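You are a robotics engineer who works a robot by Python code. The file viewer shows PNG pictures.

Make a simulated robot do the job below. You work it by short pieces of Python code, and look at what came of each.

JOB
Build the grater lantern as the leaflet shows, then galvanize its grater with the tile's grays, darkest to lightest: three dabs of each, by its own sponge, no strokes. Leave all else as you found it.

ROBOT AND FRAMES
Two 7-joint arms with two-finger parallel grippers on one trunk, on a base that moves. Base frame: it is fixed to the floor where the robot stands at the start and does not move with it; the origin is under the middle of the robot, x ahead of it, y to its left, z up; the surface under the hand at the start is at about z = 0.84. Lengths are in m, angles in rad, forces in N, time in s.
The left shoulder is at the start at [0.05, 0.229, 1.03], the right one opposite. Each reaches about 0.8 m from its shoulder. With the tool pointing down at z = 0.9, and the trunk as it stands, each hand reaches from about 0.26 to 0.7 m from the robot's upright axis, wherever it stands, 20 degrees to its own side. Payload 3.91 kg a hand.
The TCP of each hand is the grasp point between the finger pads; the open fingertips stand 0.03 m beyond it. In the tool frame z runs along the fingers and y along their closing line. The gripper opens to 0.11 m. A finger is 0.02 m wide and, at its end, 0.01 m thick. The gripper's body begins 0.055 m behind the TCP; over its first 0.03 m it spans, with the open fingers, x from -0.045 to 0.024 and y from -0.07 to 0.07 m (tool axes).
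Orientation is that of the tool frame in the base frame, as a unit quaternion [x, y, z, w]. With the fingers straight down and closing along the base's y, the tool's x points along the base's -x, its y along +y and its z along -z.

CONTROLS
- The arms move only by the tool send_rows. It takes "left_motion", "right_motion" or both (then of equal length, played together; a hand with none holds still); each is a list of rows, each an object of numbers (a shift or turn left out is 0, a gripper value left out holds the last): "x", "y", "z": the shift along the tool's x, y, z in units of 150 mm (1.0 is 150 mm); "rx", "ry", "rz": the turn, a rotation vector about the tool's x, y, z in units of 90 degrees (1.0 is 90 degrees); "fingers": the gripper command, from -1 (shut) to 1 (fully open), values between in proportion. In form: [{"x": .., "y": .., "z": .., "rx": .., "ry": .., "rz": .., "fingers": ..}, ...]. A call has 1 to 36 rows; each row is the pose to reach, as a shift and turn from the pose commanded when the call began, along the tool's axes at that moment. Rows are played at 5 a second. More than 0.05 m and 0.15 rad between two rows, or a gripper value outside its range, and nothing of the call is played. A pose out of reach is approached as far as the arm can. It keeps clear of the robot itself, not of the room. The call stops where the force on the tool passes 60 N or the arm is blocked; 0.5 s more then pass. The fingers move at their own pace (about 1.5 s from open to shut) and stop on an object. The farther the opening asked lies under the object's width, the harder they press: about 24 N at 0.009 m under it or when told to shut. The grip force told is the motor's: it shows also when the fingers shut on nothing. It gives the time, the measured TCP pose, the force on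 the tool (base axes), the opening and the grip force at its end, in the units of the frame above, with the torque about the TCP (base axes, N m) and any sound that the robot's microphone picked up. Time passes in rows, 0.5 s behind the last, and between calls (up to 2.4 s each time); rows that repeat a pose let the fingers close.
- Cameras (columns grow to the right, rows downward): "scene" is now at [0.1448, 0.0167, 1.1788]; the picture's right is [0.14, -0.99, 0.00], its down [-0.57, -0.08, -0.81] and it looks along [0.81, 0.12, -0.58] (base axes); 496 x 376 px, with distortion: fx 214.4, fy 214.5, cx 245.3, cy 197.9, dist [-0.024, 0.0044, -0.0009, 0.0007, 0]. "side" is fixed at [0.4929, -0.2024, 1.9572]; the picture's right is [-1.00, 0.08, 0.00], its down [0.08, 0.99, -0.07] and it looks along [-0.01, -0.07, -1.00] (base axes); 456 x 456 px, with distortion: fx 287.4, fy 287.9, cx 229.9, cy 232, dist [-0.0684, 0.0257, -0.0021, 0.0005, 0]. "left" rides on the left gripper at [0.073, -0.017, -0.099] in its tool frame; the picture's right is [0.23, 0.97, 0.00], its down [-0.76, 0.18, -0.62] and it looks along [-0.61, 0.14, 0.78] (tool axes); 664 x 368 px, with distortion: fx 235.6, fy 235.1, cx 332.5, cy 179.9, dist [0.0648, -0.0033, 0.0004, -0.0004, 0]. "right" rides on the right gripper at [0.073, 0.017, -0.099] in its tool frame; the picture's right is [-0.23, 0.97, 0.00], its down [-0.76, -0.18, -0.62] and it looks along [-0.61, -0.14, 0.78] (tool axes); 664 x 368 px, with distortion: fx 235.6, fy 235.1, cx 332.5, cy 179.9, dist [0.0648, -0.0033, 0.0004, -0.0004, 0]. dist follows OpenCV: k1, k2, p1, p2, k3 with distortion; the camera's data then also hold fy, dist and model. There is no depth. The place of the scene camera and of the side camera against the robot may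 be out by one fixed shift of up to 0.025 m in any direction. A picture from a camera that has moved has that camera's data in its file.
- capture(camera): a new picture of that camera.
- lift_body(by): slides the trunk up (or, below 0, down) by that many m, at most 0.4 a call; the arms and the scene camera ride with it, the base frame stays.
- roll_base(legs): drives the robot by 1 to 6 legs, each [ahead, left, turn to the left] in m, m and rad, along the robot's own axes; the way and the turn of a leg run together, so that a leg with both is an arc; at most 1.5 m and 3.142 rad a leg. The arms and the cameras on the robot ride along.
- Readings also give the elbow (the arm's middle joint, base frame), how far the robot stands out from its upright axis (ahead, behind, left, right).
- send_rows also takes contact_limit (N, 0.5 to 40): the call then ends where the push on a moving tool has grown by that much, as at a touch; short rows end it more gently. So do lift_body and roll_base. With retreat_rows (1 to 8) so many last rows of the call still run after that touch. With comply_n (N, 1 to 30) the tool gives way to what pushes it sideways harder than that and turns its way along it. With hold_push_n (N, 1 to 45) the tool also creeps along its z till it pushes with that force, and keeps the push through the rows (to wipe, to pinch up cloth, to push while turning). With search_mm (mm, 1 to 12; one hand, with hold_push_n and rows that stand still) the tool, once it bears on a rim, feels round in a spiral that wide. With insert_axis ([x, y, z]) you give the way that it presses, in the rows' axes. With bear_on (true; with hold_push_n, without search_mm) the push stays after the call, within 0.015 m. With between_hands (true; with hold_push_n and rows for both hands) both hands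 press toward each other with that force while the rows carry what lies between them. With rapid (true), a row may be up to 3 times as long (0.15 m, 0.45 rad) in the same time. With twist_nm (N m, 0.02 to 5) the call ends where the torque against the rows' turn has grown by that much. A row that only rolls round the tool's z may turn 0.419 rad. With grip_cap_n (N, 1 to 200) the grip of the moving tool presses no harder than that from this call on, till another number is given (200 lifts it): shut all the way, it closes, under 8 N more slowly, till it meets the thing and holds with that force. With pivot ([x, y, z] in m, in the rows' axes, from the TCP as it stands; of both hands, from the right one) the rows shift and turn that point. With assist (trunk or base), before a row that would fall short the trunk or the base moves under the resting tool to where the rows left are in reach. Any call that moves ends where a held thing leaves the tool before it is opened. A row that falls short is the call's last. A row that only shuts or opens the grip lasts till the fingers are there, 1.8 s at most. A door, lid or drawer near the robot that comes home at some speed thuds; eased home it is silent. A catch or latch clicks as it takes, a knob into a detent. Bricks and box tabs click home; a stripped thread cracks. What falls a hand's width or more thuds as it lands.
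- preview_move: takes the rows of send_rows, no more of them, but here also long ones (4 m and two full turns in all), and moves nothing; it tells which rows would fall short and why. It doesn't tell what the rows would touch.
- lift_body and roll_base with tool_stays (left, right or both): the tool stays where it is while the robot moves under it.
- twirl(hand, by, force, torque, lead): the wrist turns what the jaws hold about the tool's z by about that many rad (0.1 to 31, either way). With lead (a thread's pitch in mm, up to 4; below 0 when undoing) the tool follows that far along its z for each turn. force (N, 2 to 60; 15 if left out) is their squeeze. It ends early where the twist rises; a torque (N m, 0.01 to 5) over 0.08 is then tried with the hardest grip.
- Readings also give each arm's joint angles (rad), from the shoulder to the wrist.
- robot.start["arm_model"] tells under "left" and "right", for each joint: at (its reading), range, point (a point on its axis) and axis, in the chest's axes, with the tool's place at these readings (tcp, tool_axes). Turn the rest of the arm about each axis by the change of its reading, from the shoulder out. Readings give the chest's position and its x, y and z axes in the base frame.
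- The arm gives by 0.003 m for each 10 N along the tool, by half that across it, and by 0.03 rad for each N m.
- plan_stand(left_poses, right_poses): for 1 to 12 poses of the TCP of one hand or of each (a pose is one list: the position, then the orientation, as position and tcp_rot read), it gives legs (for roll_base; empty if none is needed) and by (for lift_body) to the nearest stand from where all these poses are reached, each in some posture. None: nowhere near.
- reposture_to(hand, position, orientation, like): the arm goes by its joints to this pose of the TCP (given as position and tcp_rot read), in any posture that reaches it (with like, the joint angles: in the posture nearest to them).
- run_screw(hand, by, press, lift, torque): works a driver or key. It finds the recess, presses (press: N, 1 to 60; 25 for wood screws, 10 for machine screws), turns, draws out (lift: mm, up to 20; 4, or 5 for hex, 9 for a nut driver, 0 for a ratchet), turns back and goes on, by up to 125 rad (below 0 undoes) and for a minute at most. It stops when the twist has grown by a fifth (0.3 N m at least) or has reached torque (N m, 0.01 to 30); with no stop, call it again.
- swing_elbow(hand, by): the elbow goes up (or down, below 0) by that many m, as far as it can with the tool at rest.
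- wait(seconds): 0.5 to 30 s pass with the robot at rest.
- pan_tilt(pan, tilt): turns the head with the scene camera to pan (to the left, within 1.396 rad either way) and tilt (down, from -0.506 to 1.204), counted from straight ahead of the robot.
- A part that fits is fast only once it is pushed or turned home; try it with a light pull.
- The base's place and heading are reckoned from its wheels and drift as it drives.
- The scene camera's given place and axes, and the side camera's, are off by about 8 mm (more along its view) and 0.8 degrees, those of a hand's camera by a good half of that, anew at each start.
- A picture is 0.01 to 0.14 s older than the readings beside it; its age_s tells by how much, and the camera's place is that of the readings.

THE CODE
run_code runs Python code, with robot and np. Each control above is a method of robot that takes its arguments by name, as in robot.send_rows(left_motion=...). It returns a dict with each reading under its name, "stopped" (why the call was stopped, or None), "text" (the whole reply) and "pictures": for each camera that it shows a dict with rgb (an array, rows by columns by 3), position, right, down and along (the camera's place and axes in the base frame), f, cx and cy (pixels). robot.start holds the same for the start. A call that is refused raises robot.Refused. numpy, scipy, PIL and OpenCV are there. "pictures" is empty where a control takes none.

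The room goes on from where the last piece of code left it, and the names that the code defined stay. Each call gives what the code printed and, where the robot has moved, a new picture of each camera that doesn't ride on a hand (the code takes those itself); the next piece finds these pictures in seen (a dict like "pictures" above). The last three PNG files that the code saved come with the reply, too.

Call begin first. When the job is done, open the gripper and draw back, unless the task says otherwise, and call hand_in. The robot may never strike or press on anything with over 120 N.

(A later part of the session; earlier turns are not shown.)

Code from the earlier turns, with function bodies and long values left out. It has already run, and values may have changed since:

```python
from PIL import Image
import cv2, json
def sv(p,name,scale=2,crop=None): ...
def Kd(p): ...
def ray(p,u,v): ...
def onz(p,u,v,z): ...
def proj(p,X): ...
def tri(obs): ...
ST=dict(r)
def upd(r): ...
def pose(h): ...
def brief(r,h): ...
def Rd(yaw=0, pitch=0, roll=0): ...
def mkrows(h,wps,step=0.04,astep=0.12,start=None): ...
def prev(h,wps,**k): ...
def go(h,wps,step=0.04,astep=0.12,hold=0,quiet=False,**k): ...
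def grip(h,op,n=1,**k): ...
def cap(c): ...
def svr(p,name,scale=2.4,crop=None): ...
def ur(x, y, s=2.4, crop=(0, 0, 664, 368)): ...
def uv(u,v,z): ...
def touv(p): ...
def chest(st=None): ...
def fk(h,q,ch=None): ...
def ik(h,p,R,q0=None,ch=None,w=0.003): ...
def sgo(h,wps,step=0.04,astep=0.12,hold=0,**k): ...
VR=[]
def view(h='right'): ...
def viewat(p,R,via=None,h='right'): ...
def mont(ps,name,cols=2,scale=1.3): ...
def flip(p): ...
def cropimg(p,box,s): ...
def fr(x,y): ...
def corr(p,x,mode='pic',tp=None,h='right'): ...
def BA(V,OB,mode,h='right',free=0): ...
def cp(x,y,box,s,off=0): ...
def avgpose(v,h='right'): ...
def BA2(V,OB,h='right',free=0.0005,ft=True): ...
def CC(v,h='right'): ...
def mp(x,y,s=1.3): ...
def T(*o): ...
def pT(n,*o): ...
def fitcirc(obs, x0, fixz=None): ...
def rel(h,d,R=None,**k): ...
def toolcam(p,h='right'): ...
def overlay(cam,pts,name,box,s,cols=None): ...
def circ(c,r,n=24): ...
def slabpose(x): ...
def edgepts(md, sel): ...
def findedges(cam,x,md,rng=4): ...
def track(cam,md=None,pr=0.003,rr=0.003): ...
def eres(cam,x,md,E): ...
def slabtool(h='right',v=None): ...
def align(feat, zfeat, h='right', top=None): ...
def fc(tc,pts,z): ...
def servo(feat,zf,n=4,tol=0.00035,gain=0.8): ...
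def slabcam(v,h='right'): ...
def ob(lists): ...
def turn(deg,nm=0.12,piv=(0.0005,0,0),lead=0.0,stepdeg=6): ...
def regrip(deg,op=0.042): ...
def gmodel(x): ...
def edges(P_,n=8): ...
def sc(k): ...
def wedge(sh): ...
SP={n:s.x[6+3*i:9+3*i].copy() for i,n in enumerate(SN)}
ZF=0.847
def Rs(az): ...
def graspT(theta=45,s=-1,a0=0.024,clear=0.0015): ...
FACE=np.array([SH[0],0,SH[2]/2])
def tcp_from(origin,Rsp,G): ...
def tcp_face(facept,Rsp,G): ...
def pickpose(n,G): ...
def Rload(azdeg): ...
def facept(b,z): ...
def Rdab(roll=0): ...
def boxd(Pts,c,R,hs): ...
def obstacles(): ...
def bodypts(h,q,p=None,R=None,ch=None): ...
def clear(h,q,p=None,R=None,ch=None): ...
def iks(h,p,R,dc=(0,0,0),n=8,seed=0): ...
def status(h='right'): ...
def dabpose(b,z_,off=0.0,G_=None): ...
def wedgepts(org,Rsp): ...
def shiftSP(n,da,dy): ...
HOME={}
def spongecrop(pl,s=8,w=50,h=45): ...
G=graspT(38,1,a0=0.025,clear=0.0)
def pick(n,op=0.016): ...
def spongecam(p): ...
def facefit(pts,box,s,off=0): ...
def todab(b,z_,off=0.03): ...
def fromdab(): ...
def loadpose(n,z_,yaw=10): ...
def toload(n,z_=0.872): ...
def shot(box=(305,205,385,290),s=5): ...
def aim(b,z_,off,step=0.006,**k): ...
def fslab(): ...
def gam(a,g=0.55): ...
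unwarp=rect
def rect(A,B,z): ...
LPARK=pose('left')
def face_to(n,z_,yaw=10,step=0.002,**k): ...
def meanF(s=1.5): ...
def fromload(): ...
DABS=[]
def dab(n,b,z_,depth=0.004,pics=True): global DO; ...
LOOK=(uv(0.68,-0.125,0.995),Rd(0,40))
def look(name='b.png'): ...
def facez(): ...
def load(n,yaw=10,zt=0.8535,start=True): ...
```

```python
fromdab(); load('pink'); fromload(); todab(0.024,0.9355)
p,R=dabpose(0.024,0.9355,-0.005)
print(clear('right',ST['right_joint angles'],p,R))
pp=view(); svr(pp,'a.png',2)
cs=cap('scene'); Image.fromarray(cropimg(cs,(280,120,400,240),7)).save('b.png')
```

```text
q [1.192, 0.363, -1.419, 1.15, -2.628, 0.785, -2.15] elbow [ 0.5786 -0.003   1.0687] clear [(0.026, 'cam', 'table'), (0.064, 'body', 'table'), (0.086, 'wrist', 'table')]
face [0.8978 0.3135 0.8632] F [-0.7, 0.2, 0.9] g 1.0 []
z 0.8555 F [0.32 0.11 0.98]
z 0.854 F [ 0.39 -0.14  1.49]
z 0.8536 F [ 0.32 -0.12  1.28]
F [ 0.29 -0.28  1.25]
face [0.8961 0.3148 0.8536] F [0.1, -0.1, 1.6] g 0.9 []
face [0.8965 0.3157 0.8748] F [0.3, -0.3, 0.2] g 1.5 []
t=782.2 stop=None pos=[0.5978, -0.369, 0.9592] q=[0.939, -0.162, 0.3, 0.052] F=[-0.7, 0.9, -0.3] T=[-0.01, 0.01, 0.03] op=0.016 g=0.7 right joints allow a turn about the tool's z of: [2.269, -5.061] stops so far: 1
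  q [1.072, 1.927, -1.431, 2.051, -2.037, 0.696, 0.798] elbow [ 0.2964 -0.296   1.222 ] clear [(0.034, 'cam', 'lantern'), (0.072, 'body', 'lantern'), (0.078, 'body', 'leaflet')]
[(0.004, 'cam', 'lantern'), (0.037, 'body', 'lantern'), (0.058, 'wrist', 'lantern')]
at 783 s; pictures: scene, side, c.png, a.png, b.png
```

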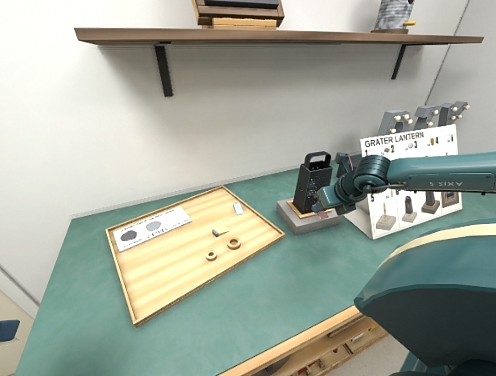

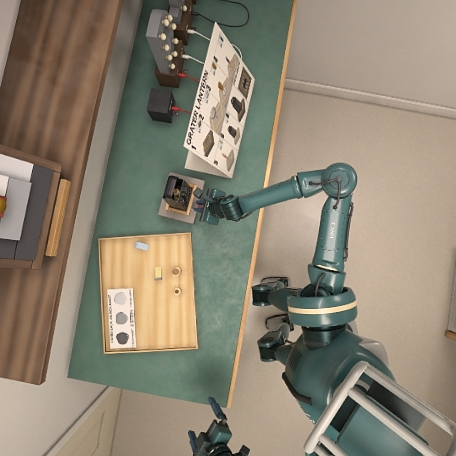

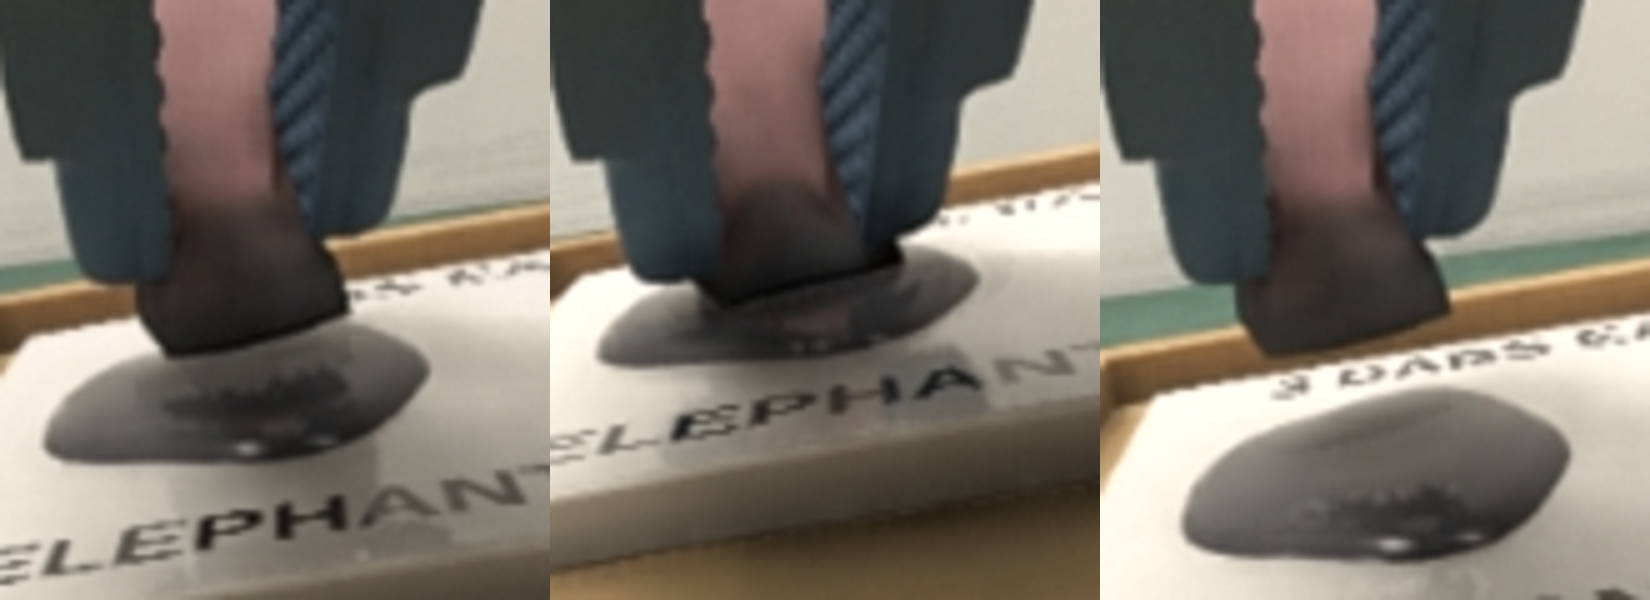

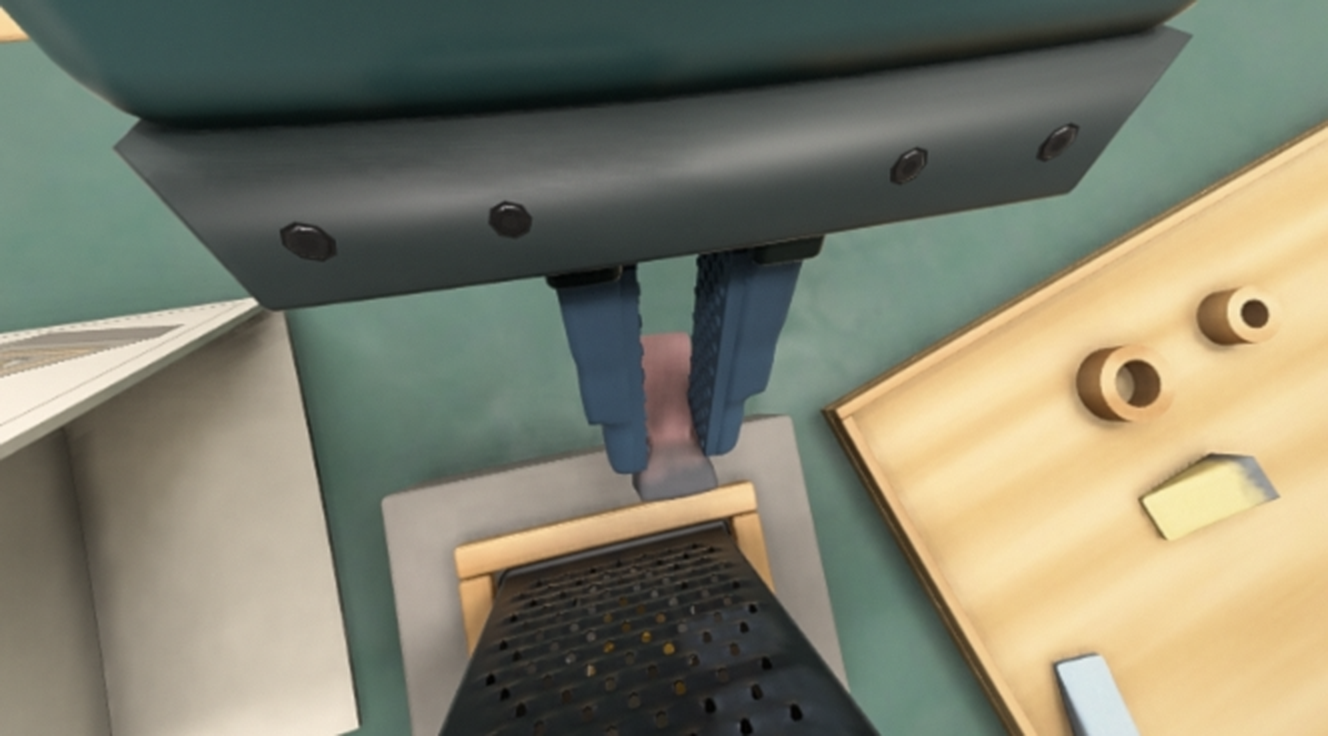

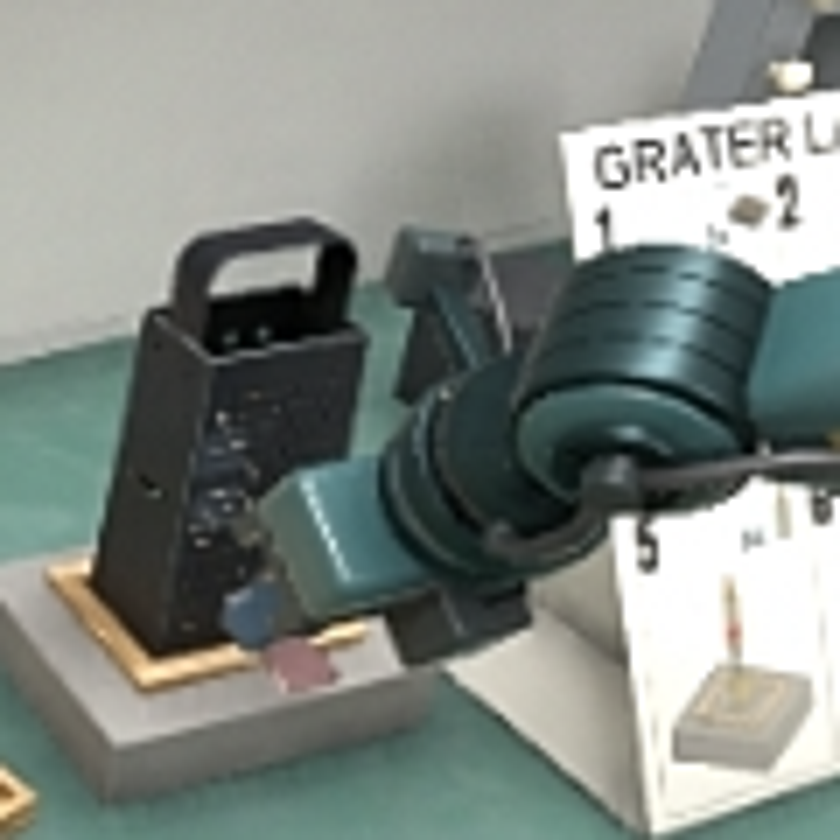

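```python
Rdb=dabpose(0,0.96)[1]
idx=[i for i in range(len(VR)-45,len(VR)) if (VR[i][1][1]*Rdb.inv()).magnitude()<0.05]
ims=[]
for i in idx:
    a=cropimg(VR[i][0],(310,195,370,255),4); f=flip(VR[i][0]).astype(float)
    m=f[226:232,328:342].mean((0,1)); top=f[172:182,326:338].mean((0,1)); tip=f[241:245,330:348].mean((0,1))
    print(i,np.round(VR[i][1][0],3),np.round(m),'R/G',round(m[0]/m[1],3),'top',round(top[0]/top[1],3),'tip',round(tip[0]/tip[1],3))
    a=a.copy(); cv2.putText(a,str(i),(5,25),0,0.8,(255,255,0),2); ims.append(a)
while len(ims)%6: ims.append(np.zeros_like(ims[0]))
Image.fromarray(np.vstack([np.hstack(ims[i:i+6]) for i in range(0,len(ims),6)])).save('a.png')
```

```text
141 [ 0.591 -0.392  0.99 ] [241. 191. 184.] R/G 1.26 top 1.335 tip 0.986
149 [ 0.599 -0.369  0.99 ] [232. 184. 177.] R/G 1.263 top 1.338 tip 0.982
150 [ 0.619 -0.375  0.99 ] [212. 166. 160.] R/G 1.274 top 1.34 tip 0.984
151 [ 0.631 -0.379  0.989] [137. 117. 115.] R/G 1.167 top 1.349 tip 1.145
152 [ 0.602 -0.368  0.987] [229. 181. 174.] R/G 1.264 top 1.337 tip 0.984
161 [ 0.6   -0.367  0.99 ] [124. 114. 112.] R/G 1.088 top 1.33 tip 1.02
162 [ 0.618 -0.374  0.988] [123. 113. 111.] R/G 1.088 top 1.327 tip 1.022
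163 [ 0.63  -0.381  0.989] [94. 87. 87.] R/G 1.079 top 1.347 tip 1.09
164 [ 0.599 -0.369  0.99 ] [149. 131. 128.] R/G 1.138 top 1.326 tip 1.017
169 [ 0.6   -0.368  1.016] [126. 116. 113.] R/G 1.089 top 1.318 tip 1.021
170 [ 0.62  -0.374  1.018] [114. 105. 103.] R/G 1.086 top 1.327 tip 1.022
171 [ 0.632 -0.38   1.016] [94. 88. 88.] R/G 1.071 top 1.349 tip 1.103
172 [ 0.602 -0.369  1.017] [144. 126. 123.] R/G 1.141 top 1.319 tip 1.018
176 [ 0.598 -0.369  0.959] [130. 114. 111.] R/G 1.14 top 1.329 tip 1.02
at 783 s; pictures: a.png
```

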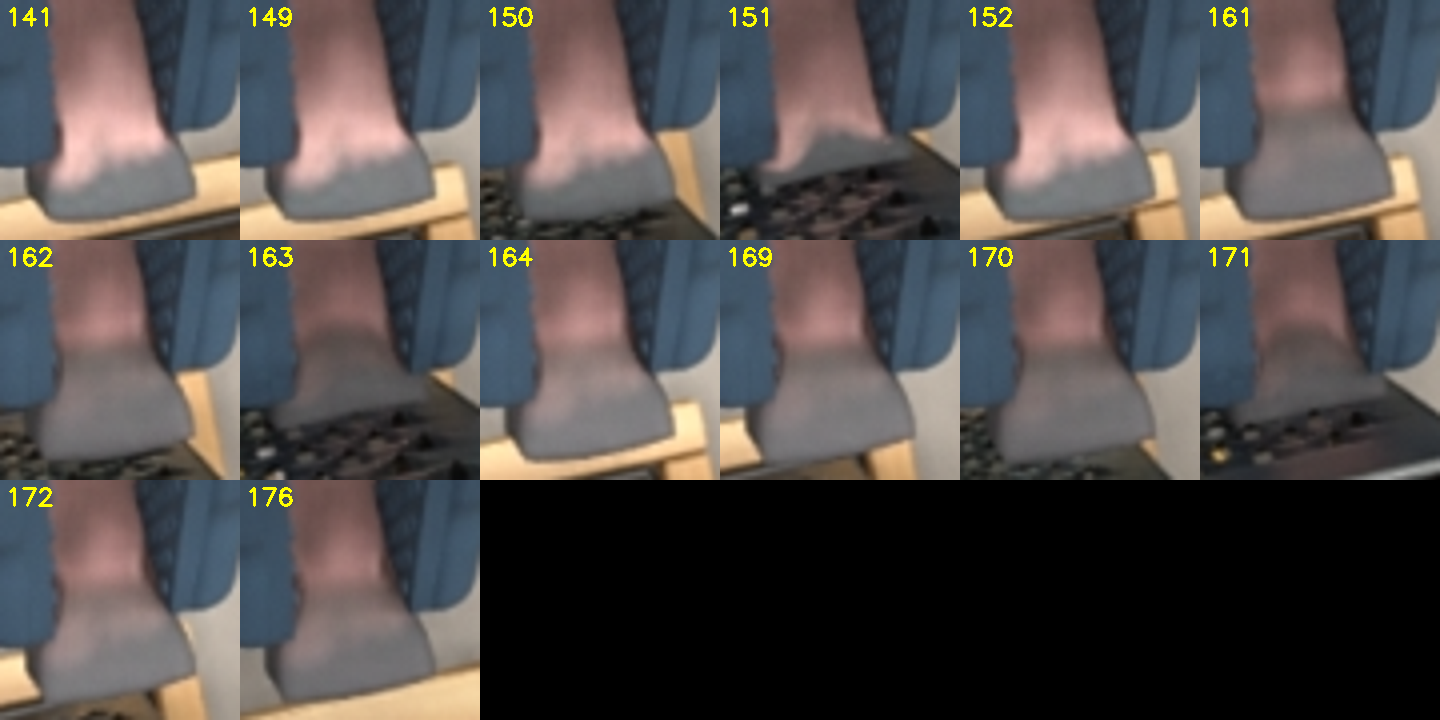

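```python
def wet(v):
    f=flip(v[0]).astype(float); m=f[226:232,328:342].mean((0,1)); return np.round(m,0),round(m[0]/m[1],3),round(m[2]/m[1],3)
for i in range(153,176):
    if i not in idx: print(i,np.round(VR[i][1][0],3),wet(VR[i]))
def load(n,yaw=10,zmin=0.8525,start=True,Fw=2.3):
    if start:
        p,R=loadpose(n,0.872,yaw)
        sgo('right',[(uv(0.76,0.16,1.01),Rd(-20,20)),(p+[0,0,0.06],R),(p,R)],step=0.025,quiet=True); status()
    A=shot((290,180,400,300),5); print('before',wet(VR[-1]))
    face_to(n,0.863,yaw,step=0.003,contact_limit=4,quiet=True); F0=meanF(1.0)
    rel('right',[0,0,0.8545-facez()],step=0.002,contact_limit=4.5,hold=2,quiet=True); F=meanF(0.8)-F0; print('z',round(facez(),4),'F',F)
    for k in range(3):
        if facez()<=zmin+0.0004 or F[2]>Fw: break
        rel('right',[0,0,max(zmin-facez(),-0.0012)],step=0.0007,contact_limit=4,hold=2,quiet=True); F=meanF(0.8)-F0; print('z',round(facez(),4),'F',F)
    B=shot((290,180,400,300),5)
    rel('right',[0,0,0.872-facez()],step=0.003,quiet=True); C=shot((290,180,400,300),5); print('after',wet(VR[-1]))
    Image.fromarray(np.hstack([A,B,C])).save('c.png')
fromdab(); load('pink')
```

```text
153 [ 0.605 -0.326  0.987] (array([125.,  95.,  90.]), np.float64(1.312), np.float64(0.947))
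154 [ 0.633 -0.288  0.985] (array([124.,  94.,  89.]), np.float64(1.316), np.float64(0.947))
155 [0.924 0.085 0.907] (array([112.,  83.,  75.]), np.float64(1.351), np.float64(0.91))
156 [0.925 0.086 0.896] (array([96., 71., 66.]), np.float64(1.339), np.float64(0.919))
157 [0.926 0.086 0.893] (array([74., 57., 53.]), np.float64(1.297), np.float64(0.928))
158 [0.923 0.086 0.887] (array([31., 29., 28.]), np.float64(1.092), np.float64(0.965))
159 [0.925 0.086 0.887] (array([36., 33., 32.]), np.float64(1.065), np.float64(0.974))
160 [0.925 0.085 0.909] (array([60., 54., 50.]), np.float64(1.121), np.float64(0.923))
165 [ 0.631 -0.286  0.993] (array([68., 59., 57.]), np.float64(1.149), np.float64(0.959))
166 [0.923 0.086 0.897] (array([57., 49., 46.]), np.float64(1.171), np.float64(0.934))
167 [0.924 0.084 0.887] (array([34., 32., 31.]), np.float64(1.063), np.float64(0.97))
168 [0.926 0.086 0.909] (array([52., 46., 42.]), np.float64(1.122), np.float64(0.915))
173 [0.925 0.083 0.897] (array([51., 44., 41.]), np.float64(1.178), np.float64(0.93))
174 [0.924 0.085 0.888] (array([38., 35., 34.]), np.float64(1.101), np.float64(0.973))
175 [0.925 0.086 0.909] (array([60., 51., 47.]), np.float64(1.175), np.float64(0.92))
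  q [1.192, 0.374, -1.424, 1.162, -2.635, 0.785, -2.131] elbow [ 0.5777 -0.0047  1.0699] clear [(0.024, 'cam', 'table'), (0.063, 'body', 'table'), (0.085, 'wrist', 'table')]
face [0.8946 0.3149 0.8715] F [0.3, -0.5, -0.8] g 0.8 []
before (array([63., 54., 50.]), np.float64(1.176), np.float64(0.928))
z 0.8543 F [-0.42  0.09  1.31]
z 0.8541 F [-0.24 -0.15  1.29]
z 0.8517 F [-0.21 -0.1   1.46]
face [0.8968 0.3155 0.8517] F [-0.2, 0.8, 2.0] g 1.3 []
face [0.8994 0.3157 0.8717] F [0.1, -0.2, 0.3] g 1.1 []
after (array([50., 44., 41.]), np.float64(1.119), np.float64(0.924))
at 804 s; pictures: scene, side, c.png
```

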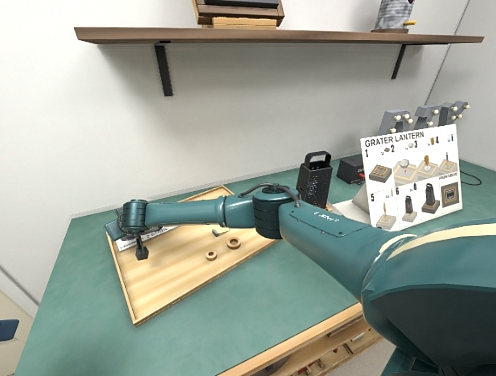

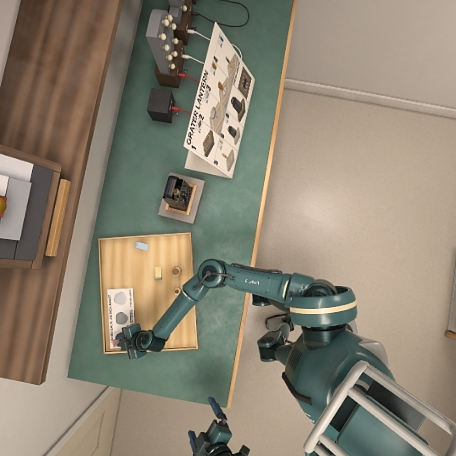

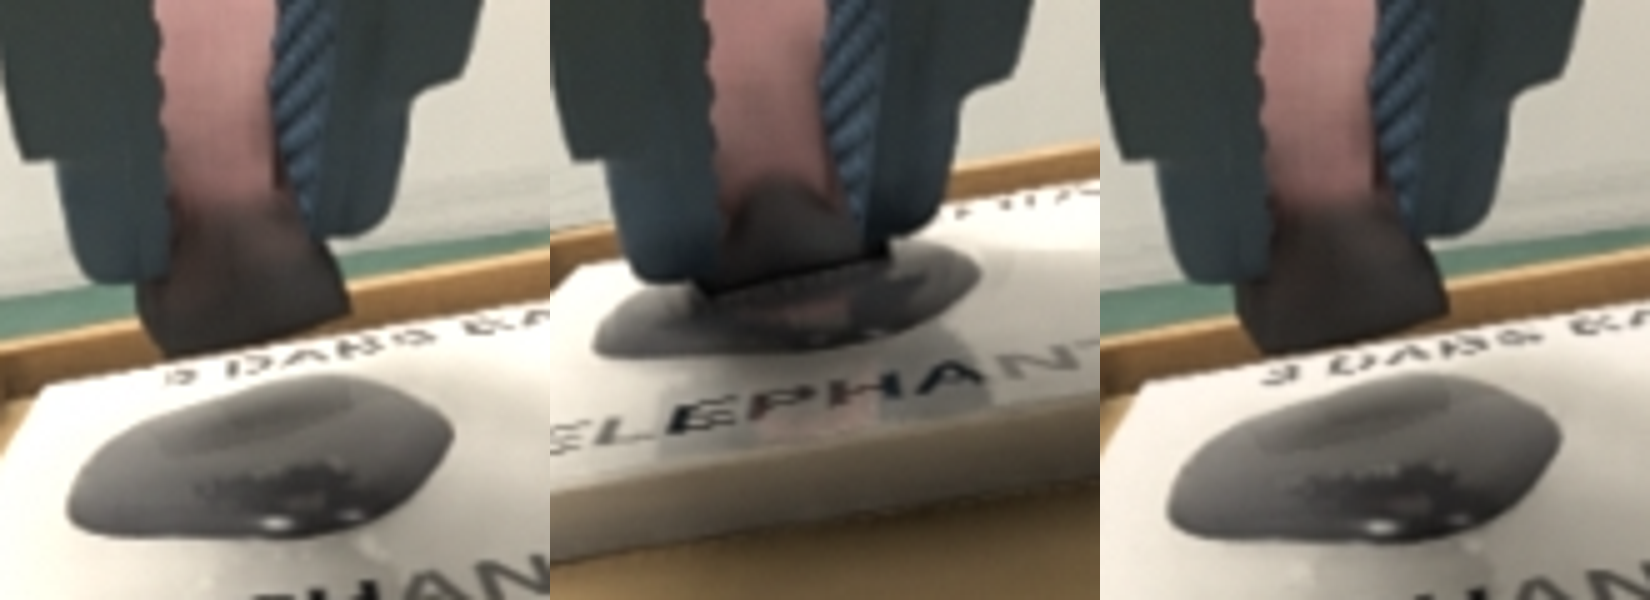

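```python
fromload(); todab(0.024,0.9355); dab('pink',0.024,0.9358,depth=0.0045); print(wet(VR[-4]),wet(VR[-1]))
```

```text
t=813.2 stop=None pos=[0.5963, -0.3705, 0.9611] q=[0.939, -0.161, 0.301, 0.05] F=[-0.4, -0.6, 0.0] T=[-0.03, 0.0, -0.01] op=0.016 g=1.7 right joints allow a turn about the tool's z of: [2.269, -5.061] stops so far: 1
  q [0.986, 1.943, -1.363, 2.053, -2.009, 0.667, 0.796] elbow [ 0.2983 -0.2959  1.2322] clear [(0.035, 'cam', 'lantern'), (0.073, 'body', 'lantern'), (0.077, 'body', 'leaflet')]
track [ 0.0004  0.0008 -0.0001 -0.0003 -0.     -0.0002] 117 0.26
track [ 0.      0.0009  0.0005 -0.0004  0.0002  0.0001] 91 0.19
b 0.0249 z 0.9364 gap 0.0097
stop None F [-0.95  0.71  0.36] ax -1.1470364803637483
track [ 0.0006  0.0014 -0.0005 -0.0003  0.     -0.0001] 73 0.21
b 0.0242 z 0.9349 gap -0.0040
(array([132., 122., 119.]), np.float64(1.084), np.float64(0.977)) (array([136., 120., 116.]), np.float64(1.142), np.float64(0.973))
at 821 s; pictures: scene, side, a.png, b.png
```

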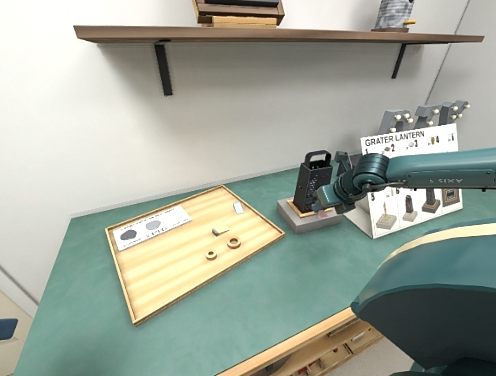

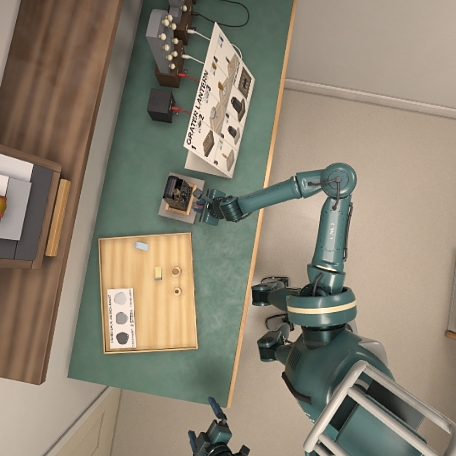

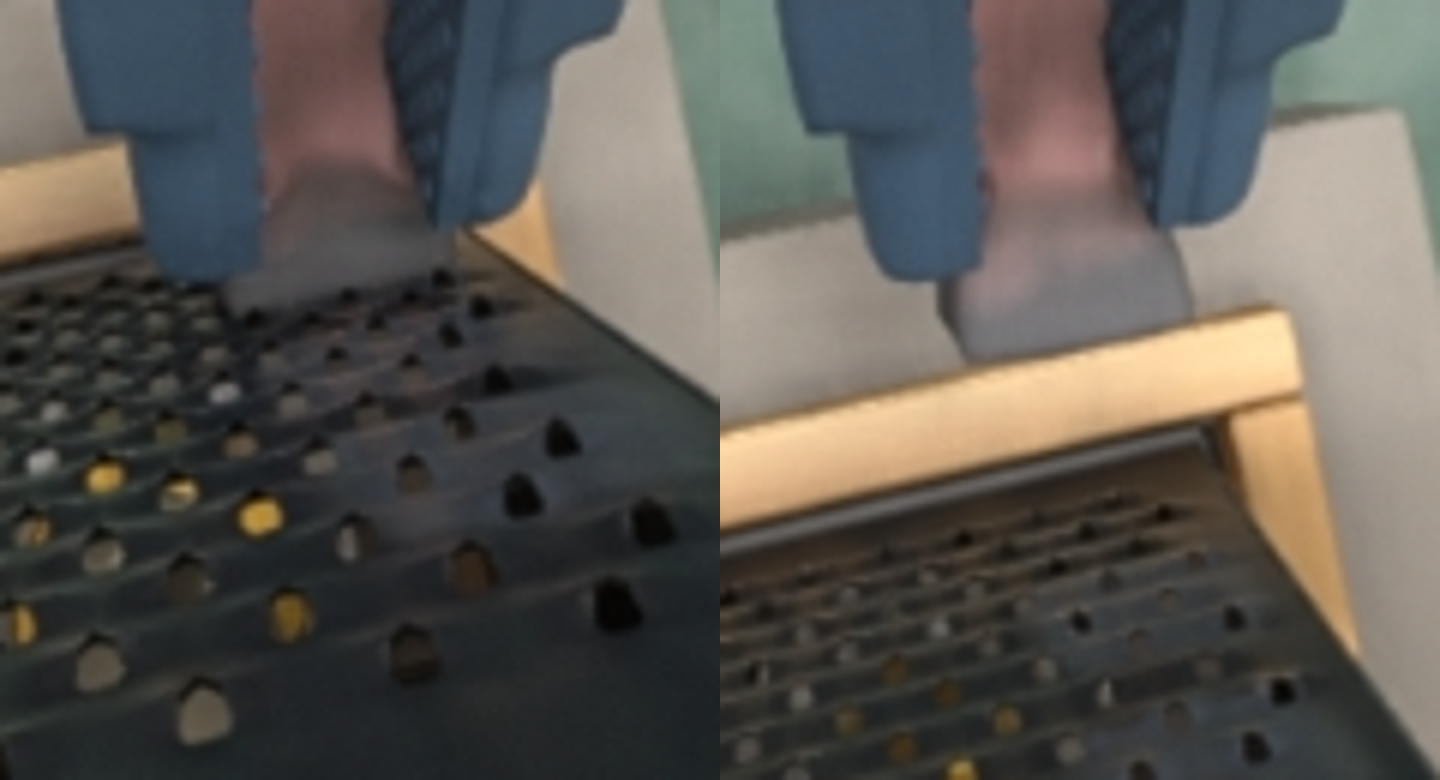

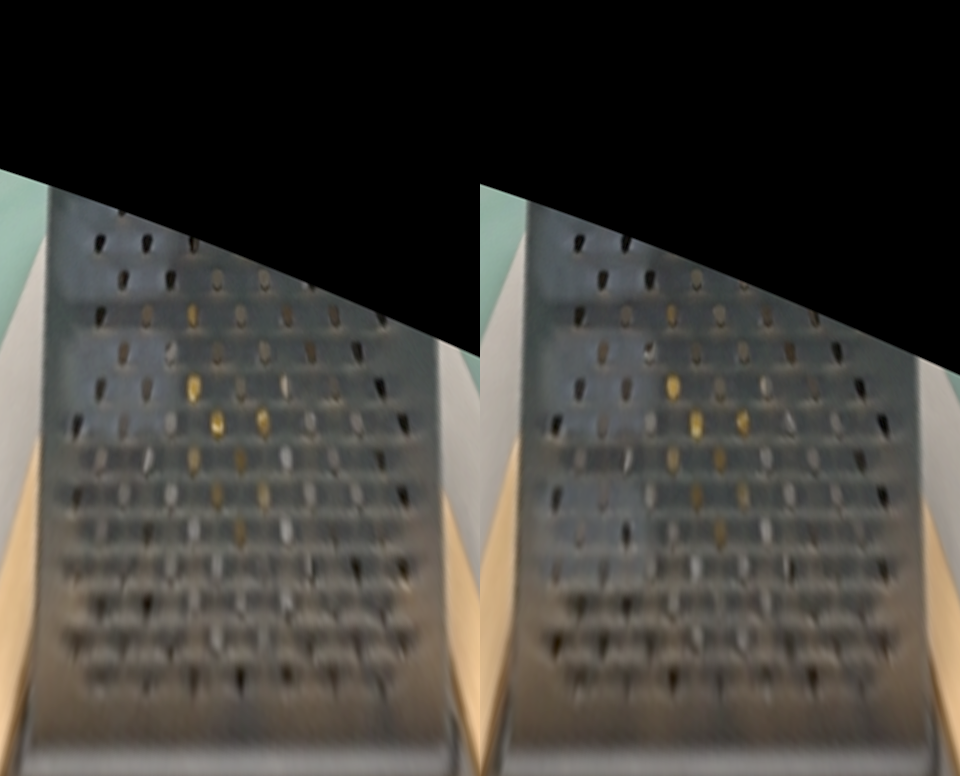

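```python
V4=look(); print(DABS); print(touv(HOME['pink'][0][0]),HOME['pink'][0][1].as_quat())
```

```text
q [0.96, 1.892, -1.243, 2.168, -1.939, 0.62, -2.559] elbow [ 0.3139 -0.2921  1.2324] clear [(0.052, 'body', 'lantern'), (0.102, 'wrist', 'lantern'), (0.139, 'body', 'slab')]
[('pink', (np.float64(0.023976669957304304), np.float64(0.9638049418306271), np.float64(-0.00417002752362465))), ('pink', (np.float64(0.024280022868982964), np.float64(0.9911849083865187), np.float64(-0.004217083566896342))), ('pink', (np.float64(0.024234750873850627), np.float64(0.9348609076002026), np.float64(-0.003994491745423413)))]
[0.7949 0.1133 0.8786] [ 0.4391  0.8372  0.151  -0.2891]
at 831 s; pictures: scene, side, a.png, b.png
```

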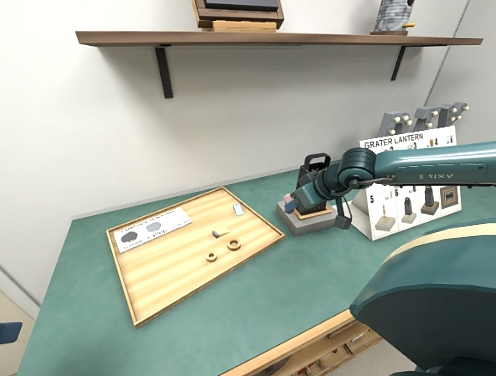

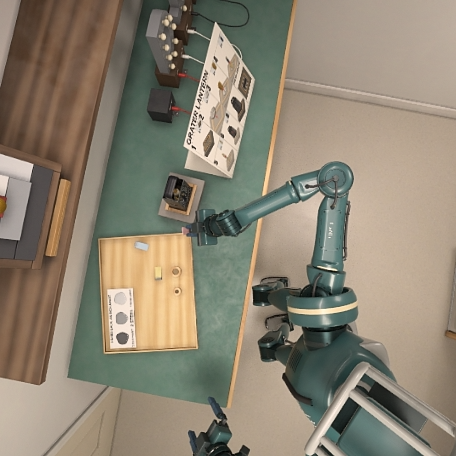

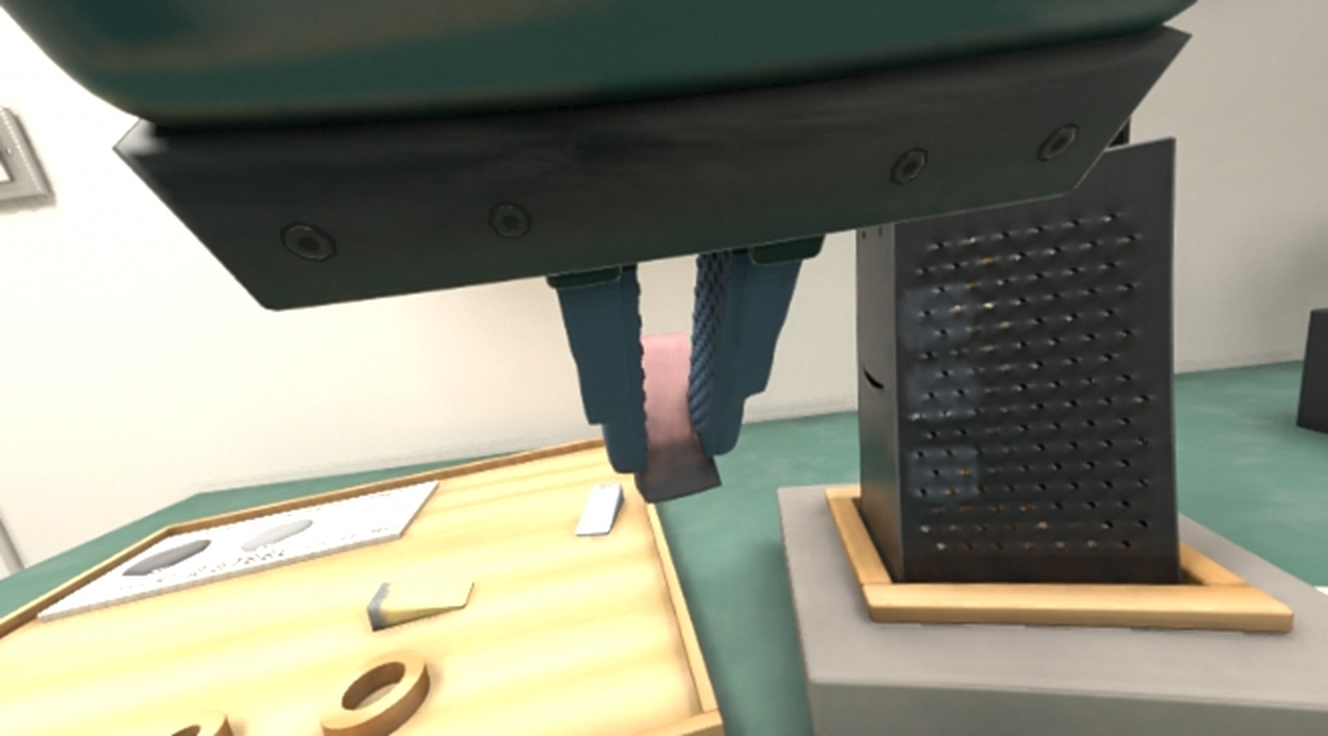

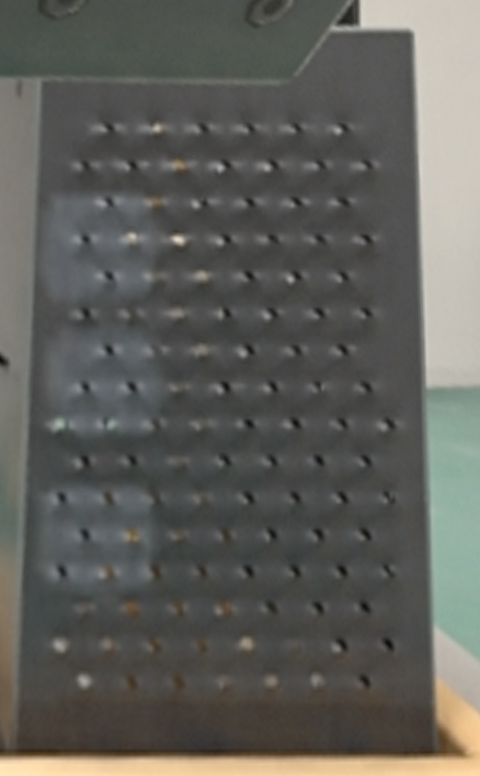

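```python
sgo('left',[LPARK],step=0.03)
sgo('right',[(uv(0.68,-0.03,1.02),Rd(-15,25)),(uv(0.714,0.11,1.0),Rd(-48,10))],step=0.025); status()
r=upd(robot.roll_base(legs=[[0,0,0.32]])); brief(r,'right'); print(r['robot x, y, heading']); status()
p,R=HOME['pink'][0]
print(robot.preview_move(right_motion=mkrows('right',[(p+[0,0,0.07],R),(p,R)],0.025,0.12))['text'])
```

```text
t=835.9 stop=None pos=[0.6054, 0.3559, 1.1012] q=[0.067, 0.982, -0.01, 0.179] F=[0.3, -0.1, 0.7] T=[0.01, -0.01, -0.01] op=0.1099 g=0.1 left joints allow a turn about the tool's z of: [0.873, -4.887] stops so far: 1
t=839.1 stop=None pos=[0.7203, -0.0677, 1.0008] q=[0.405, 0.91, -0.037, 0.083] F=[-0.2, 0.1, 0.1] T=[0.02, -0.03, -0.01] op=0.016 g=1.3 right joints allow a turn about the tool's z of: [4.363, -1.571] stops so far: 1
  q [1.255, 0.81, -1.129, 1.775, -1.929, 1.848, -1.419] elbow [ 0.5562 -0.1306  1.1179] clear [(0.132, 'upper', 'lantern'), (0.145, 'fore', 'lantern'), (0.19, 'fore', 'shelf')]
t=841.0 stop=None pos=[0.7677, 0.1009, 1.0003] q=[0.254, 0.963, -0.023, 0.087] F=[0.7, -1.1, 1.4] T=[-0.02, 0.01, -0.04] op=0.016 g=1.2 stops so far: 1
[0.2235, 0.1689, 0.356]
  q [1.253, 0.81, -1.129, 1.778, -1.93, 1.847, -1.421] elbow [0.6477 0.0017 1.1183] clear [(0.164, 'upper', 'lantern'), (0.177, 'fore', 'lantern'), (0.192, 'fore', 'shelf')]
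every row is in reach
at 842 s; pictures: scene, side
```

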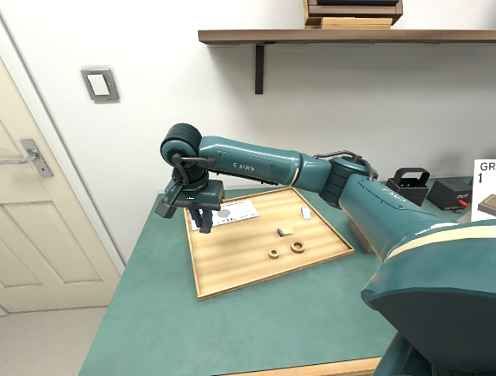

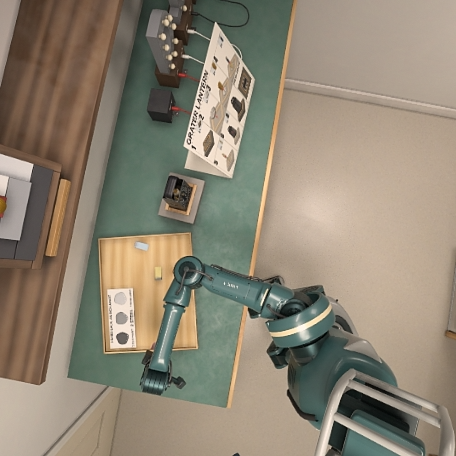

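```python
p,R=HOME['pink'][0]
sgo('right',[(p+[0,0,0.07],R)],step=0.02); status()
sgo('right',[(p+[0,0,0.010],R)],step=0.008,contact_limit=3); status()
pp=view(); mont([pp,HOME['pink'][1]],'a.png',cols=1,scale=1.6)
```

```text
t=847.6 stop=None pos=[0.7988, -0.0839, 0.9487] q=[0.439, 0.837, 0.154, -0.29] F=[0.5, -0.1, -0.3] T=[-0.01, -0.01, 0.02] op=0.0159 g=0.5 right joints allow a turn about the tool's z of: [4.887, -1.047] stops so far: 1
  q [1.007, 1.112, -0.956, 1.086, -1.192, 1.761, -1.866] elbow [ 0.6108 -0.0923  1.108 ] clear [(0.106, 'upper', 'lantern'), (0.107, 'body', 'table'), (0.108, 'fore', 'lantern')]
t=851.2 stop=None pos=[0.7986, -0.0817, 0.8875] q=[0.44, 0.838, 0.148, -0.288] F=[0.6, 0.1, 0.4] T=[0.02, 0.02, -0.01] op=0.0159 g=0.8 right joints allow a turn about the tool's z of: [5.061, -1.047] stops so far: 1
  q [0.929, 1.049, -0.983, 0.995, -1.225, 1.679, -1.96] elbow [ 0.6121 -0.0807  1.0884] clear [(0.046, 'body', 'table'), (0.09, 'wrist', 'table'), (0.111, 'upper', 'lantern')]
at 853 s; pictures: scene, side, a.png
```

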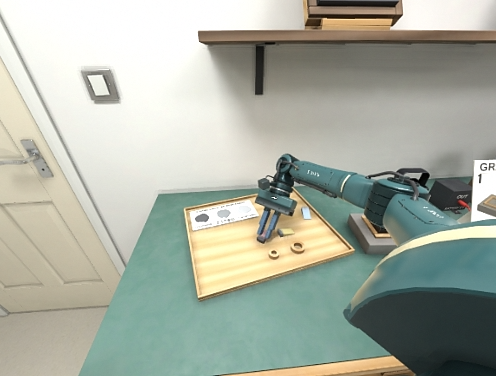

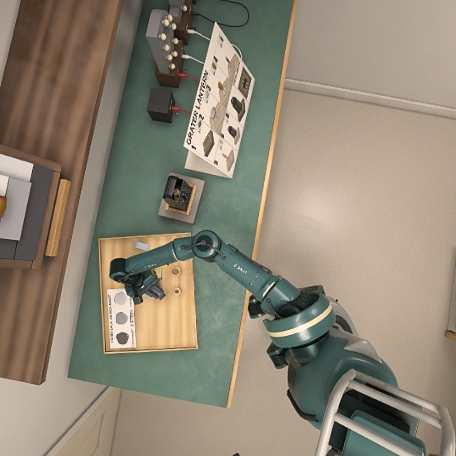

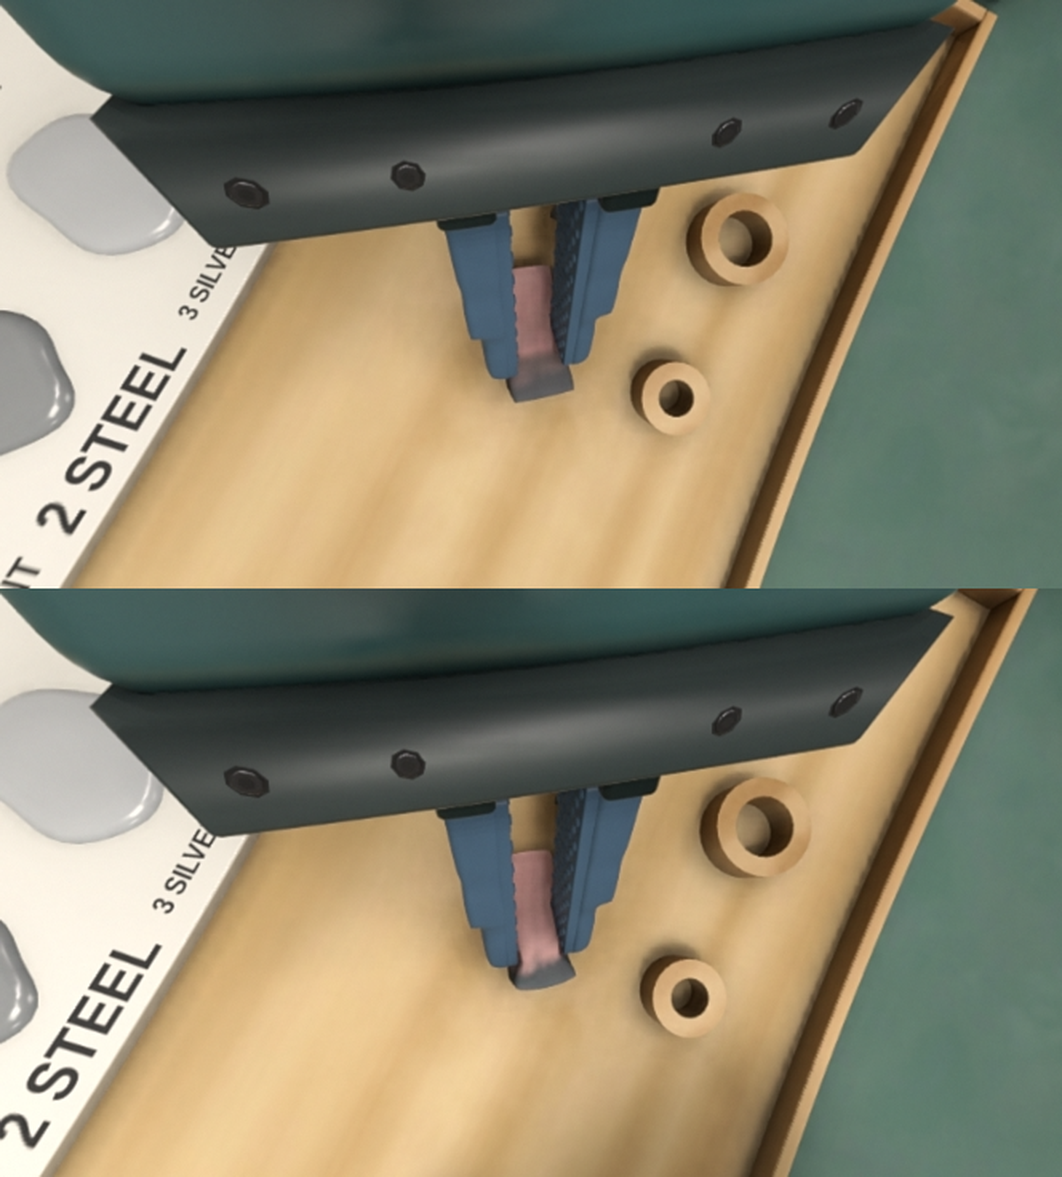

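```python
def putdown(n,dz=0.003):
    p,R=HOME[n][0]
    sgo('right',[(p+[0,0,dz],R)],step=0.0015,contact_limit=2.5,hold=2); print('off',pose('right')[0]-p)
    A=cropimg(view(),(280,140,390,270),5)
    rows=[dict(fingers=o/0.055-1) for o in [0.020,0.023,0.026,0.030,0.034,0.038,0.038]]
    r=upd(robot.send_rows(right_motion=rows)); brief(r,'right')
    B=cropimg(view(),(280,140,390,270),5)
    rel('right',[0,0,0.04],step=0.005)
    C=cropimg(view(),(280,140,390,270),5)
    Image.fromarray(np.hstack([A,B,C])).save('a.png')
putdown('pink')
c=CC(VR[-1]); overlay(c,[wedgepts(np.r_[SP['pink'][:2],ZF],Rs(SP['pink'][2]))],'b.png',(280,150,400,290),6)
```

```text
t=857.8 stop=None pos=[0.7985, -0.0823, 0.8817] q=[0.439, 0.837, 0.153, -0.289] F=[-0.3, -0.7, 0.3] T=[0.0, 0.01, -0.03] op=0.0157 g=0.5 right joints allow a turn about the tool's z of: [5.061, -1.047] stops so far: 1
off [-0.0002  0.0001  0.0031]
t=860.1 stop=None pos=[0.7983, -0.0821, 0.8816] q=[0.439, 0.837, 0.153, -0.289] F=[0.3, -0.3, 0.0] T=[0.01, -0.02, 0.04] op=0.038 g=0.1 right joints allow a turn about the tool's z of: [5.061, -1.047] stops so far: 1
t=862.9 stop=None pos=[0.7981, -0.0812, 0.9209] q=[0.439, 0.837, 0.153, -0.289] F=[-0.5, -0.6, 0.3] T=[-0.02, -0.01, 0.04] op=0.038 g=0.0 right joints allow a turn about the tool's z of: [4.887, -1.047] stops so far: 1
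at 863 s; pictures: scene, side, a.png, b.png
```

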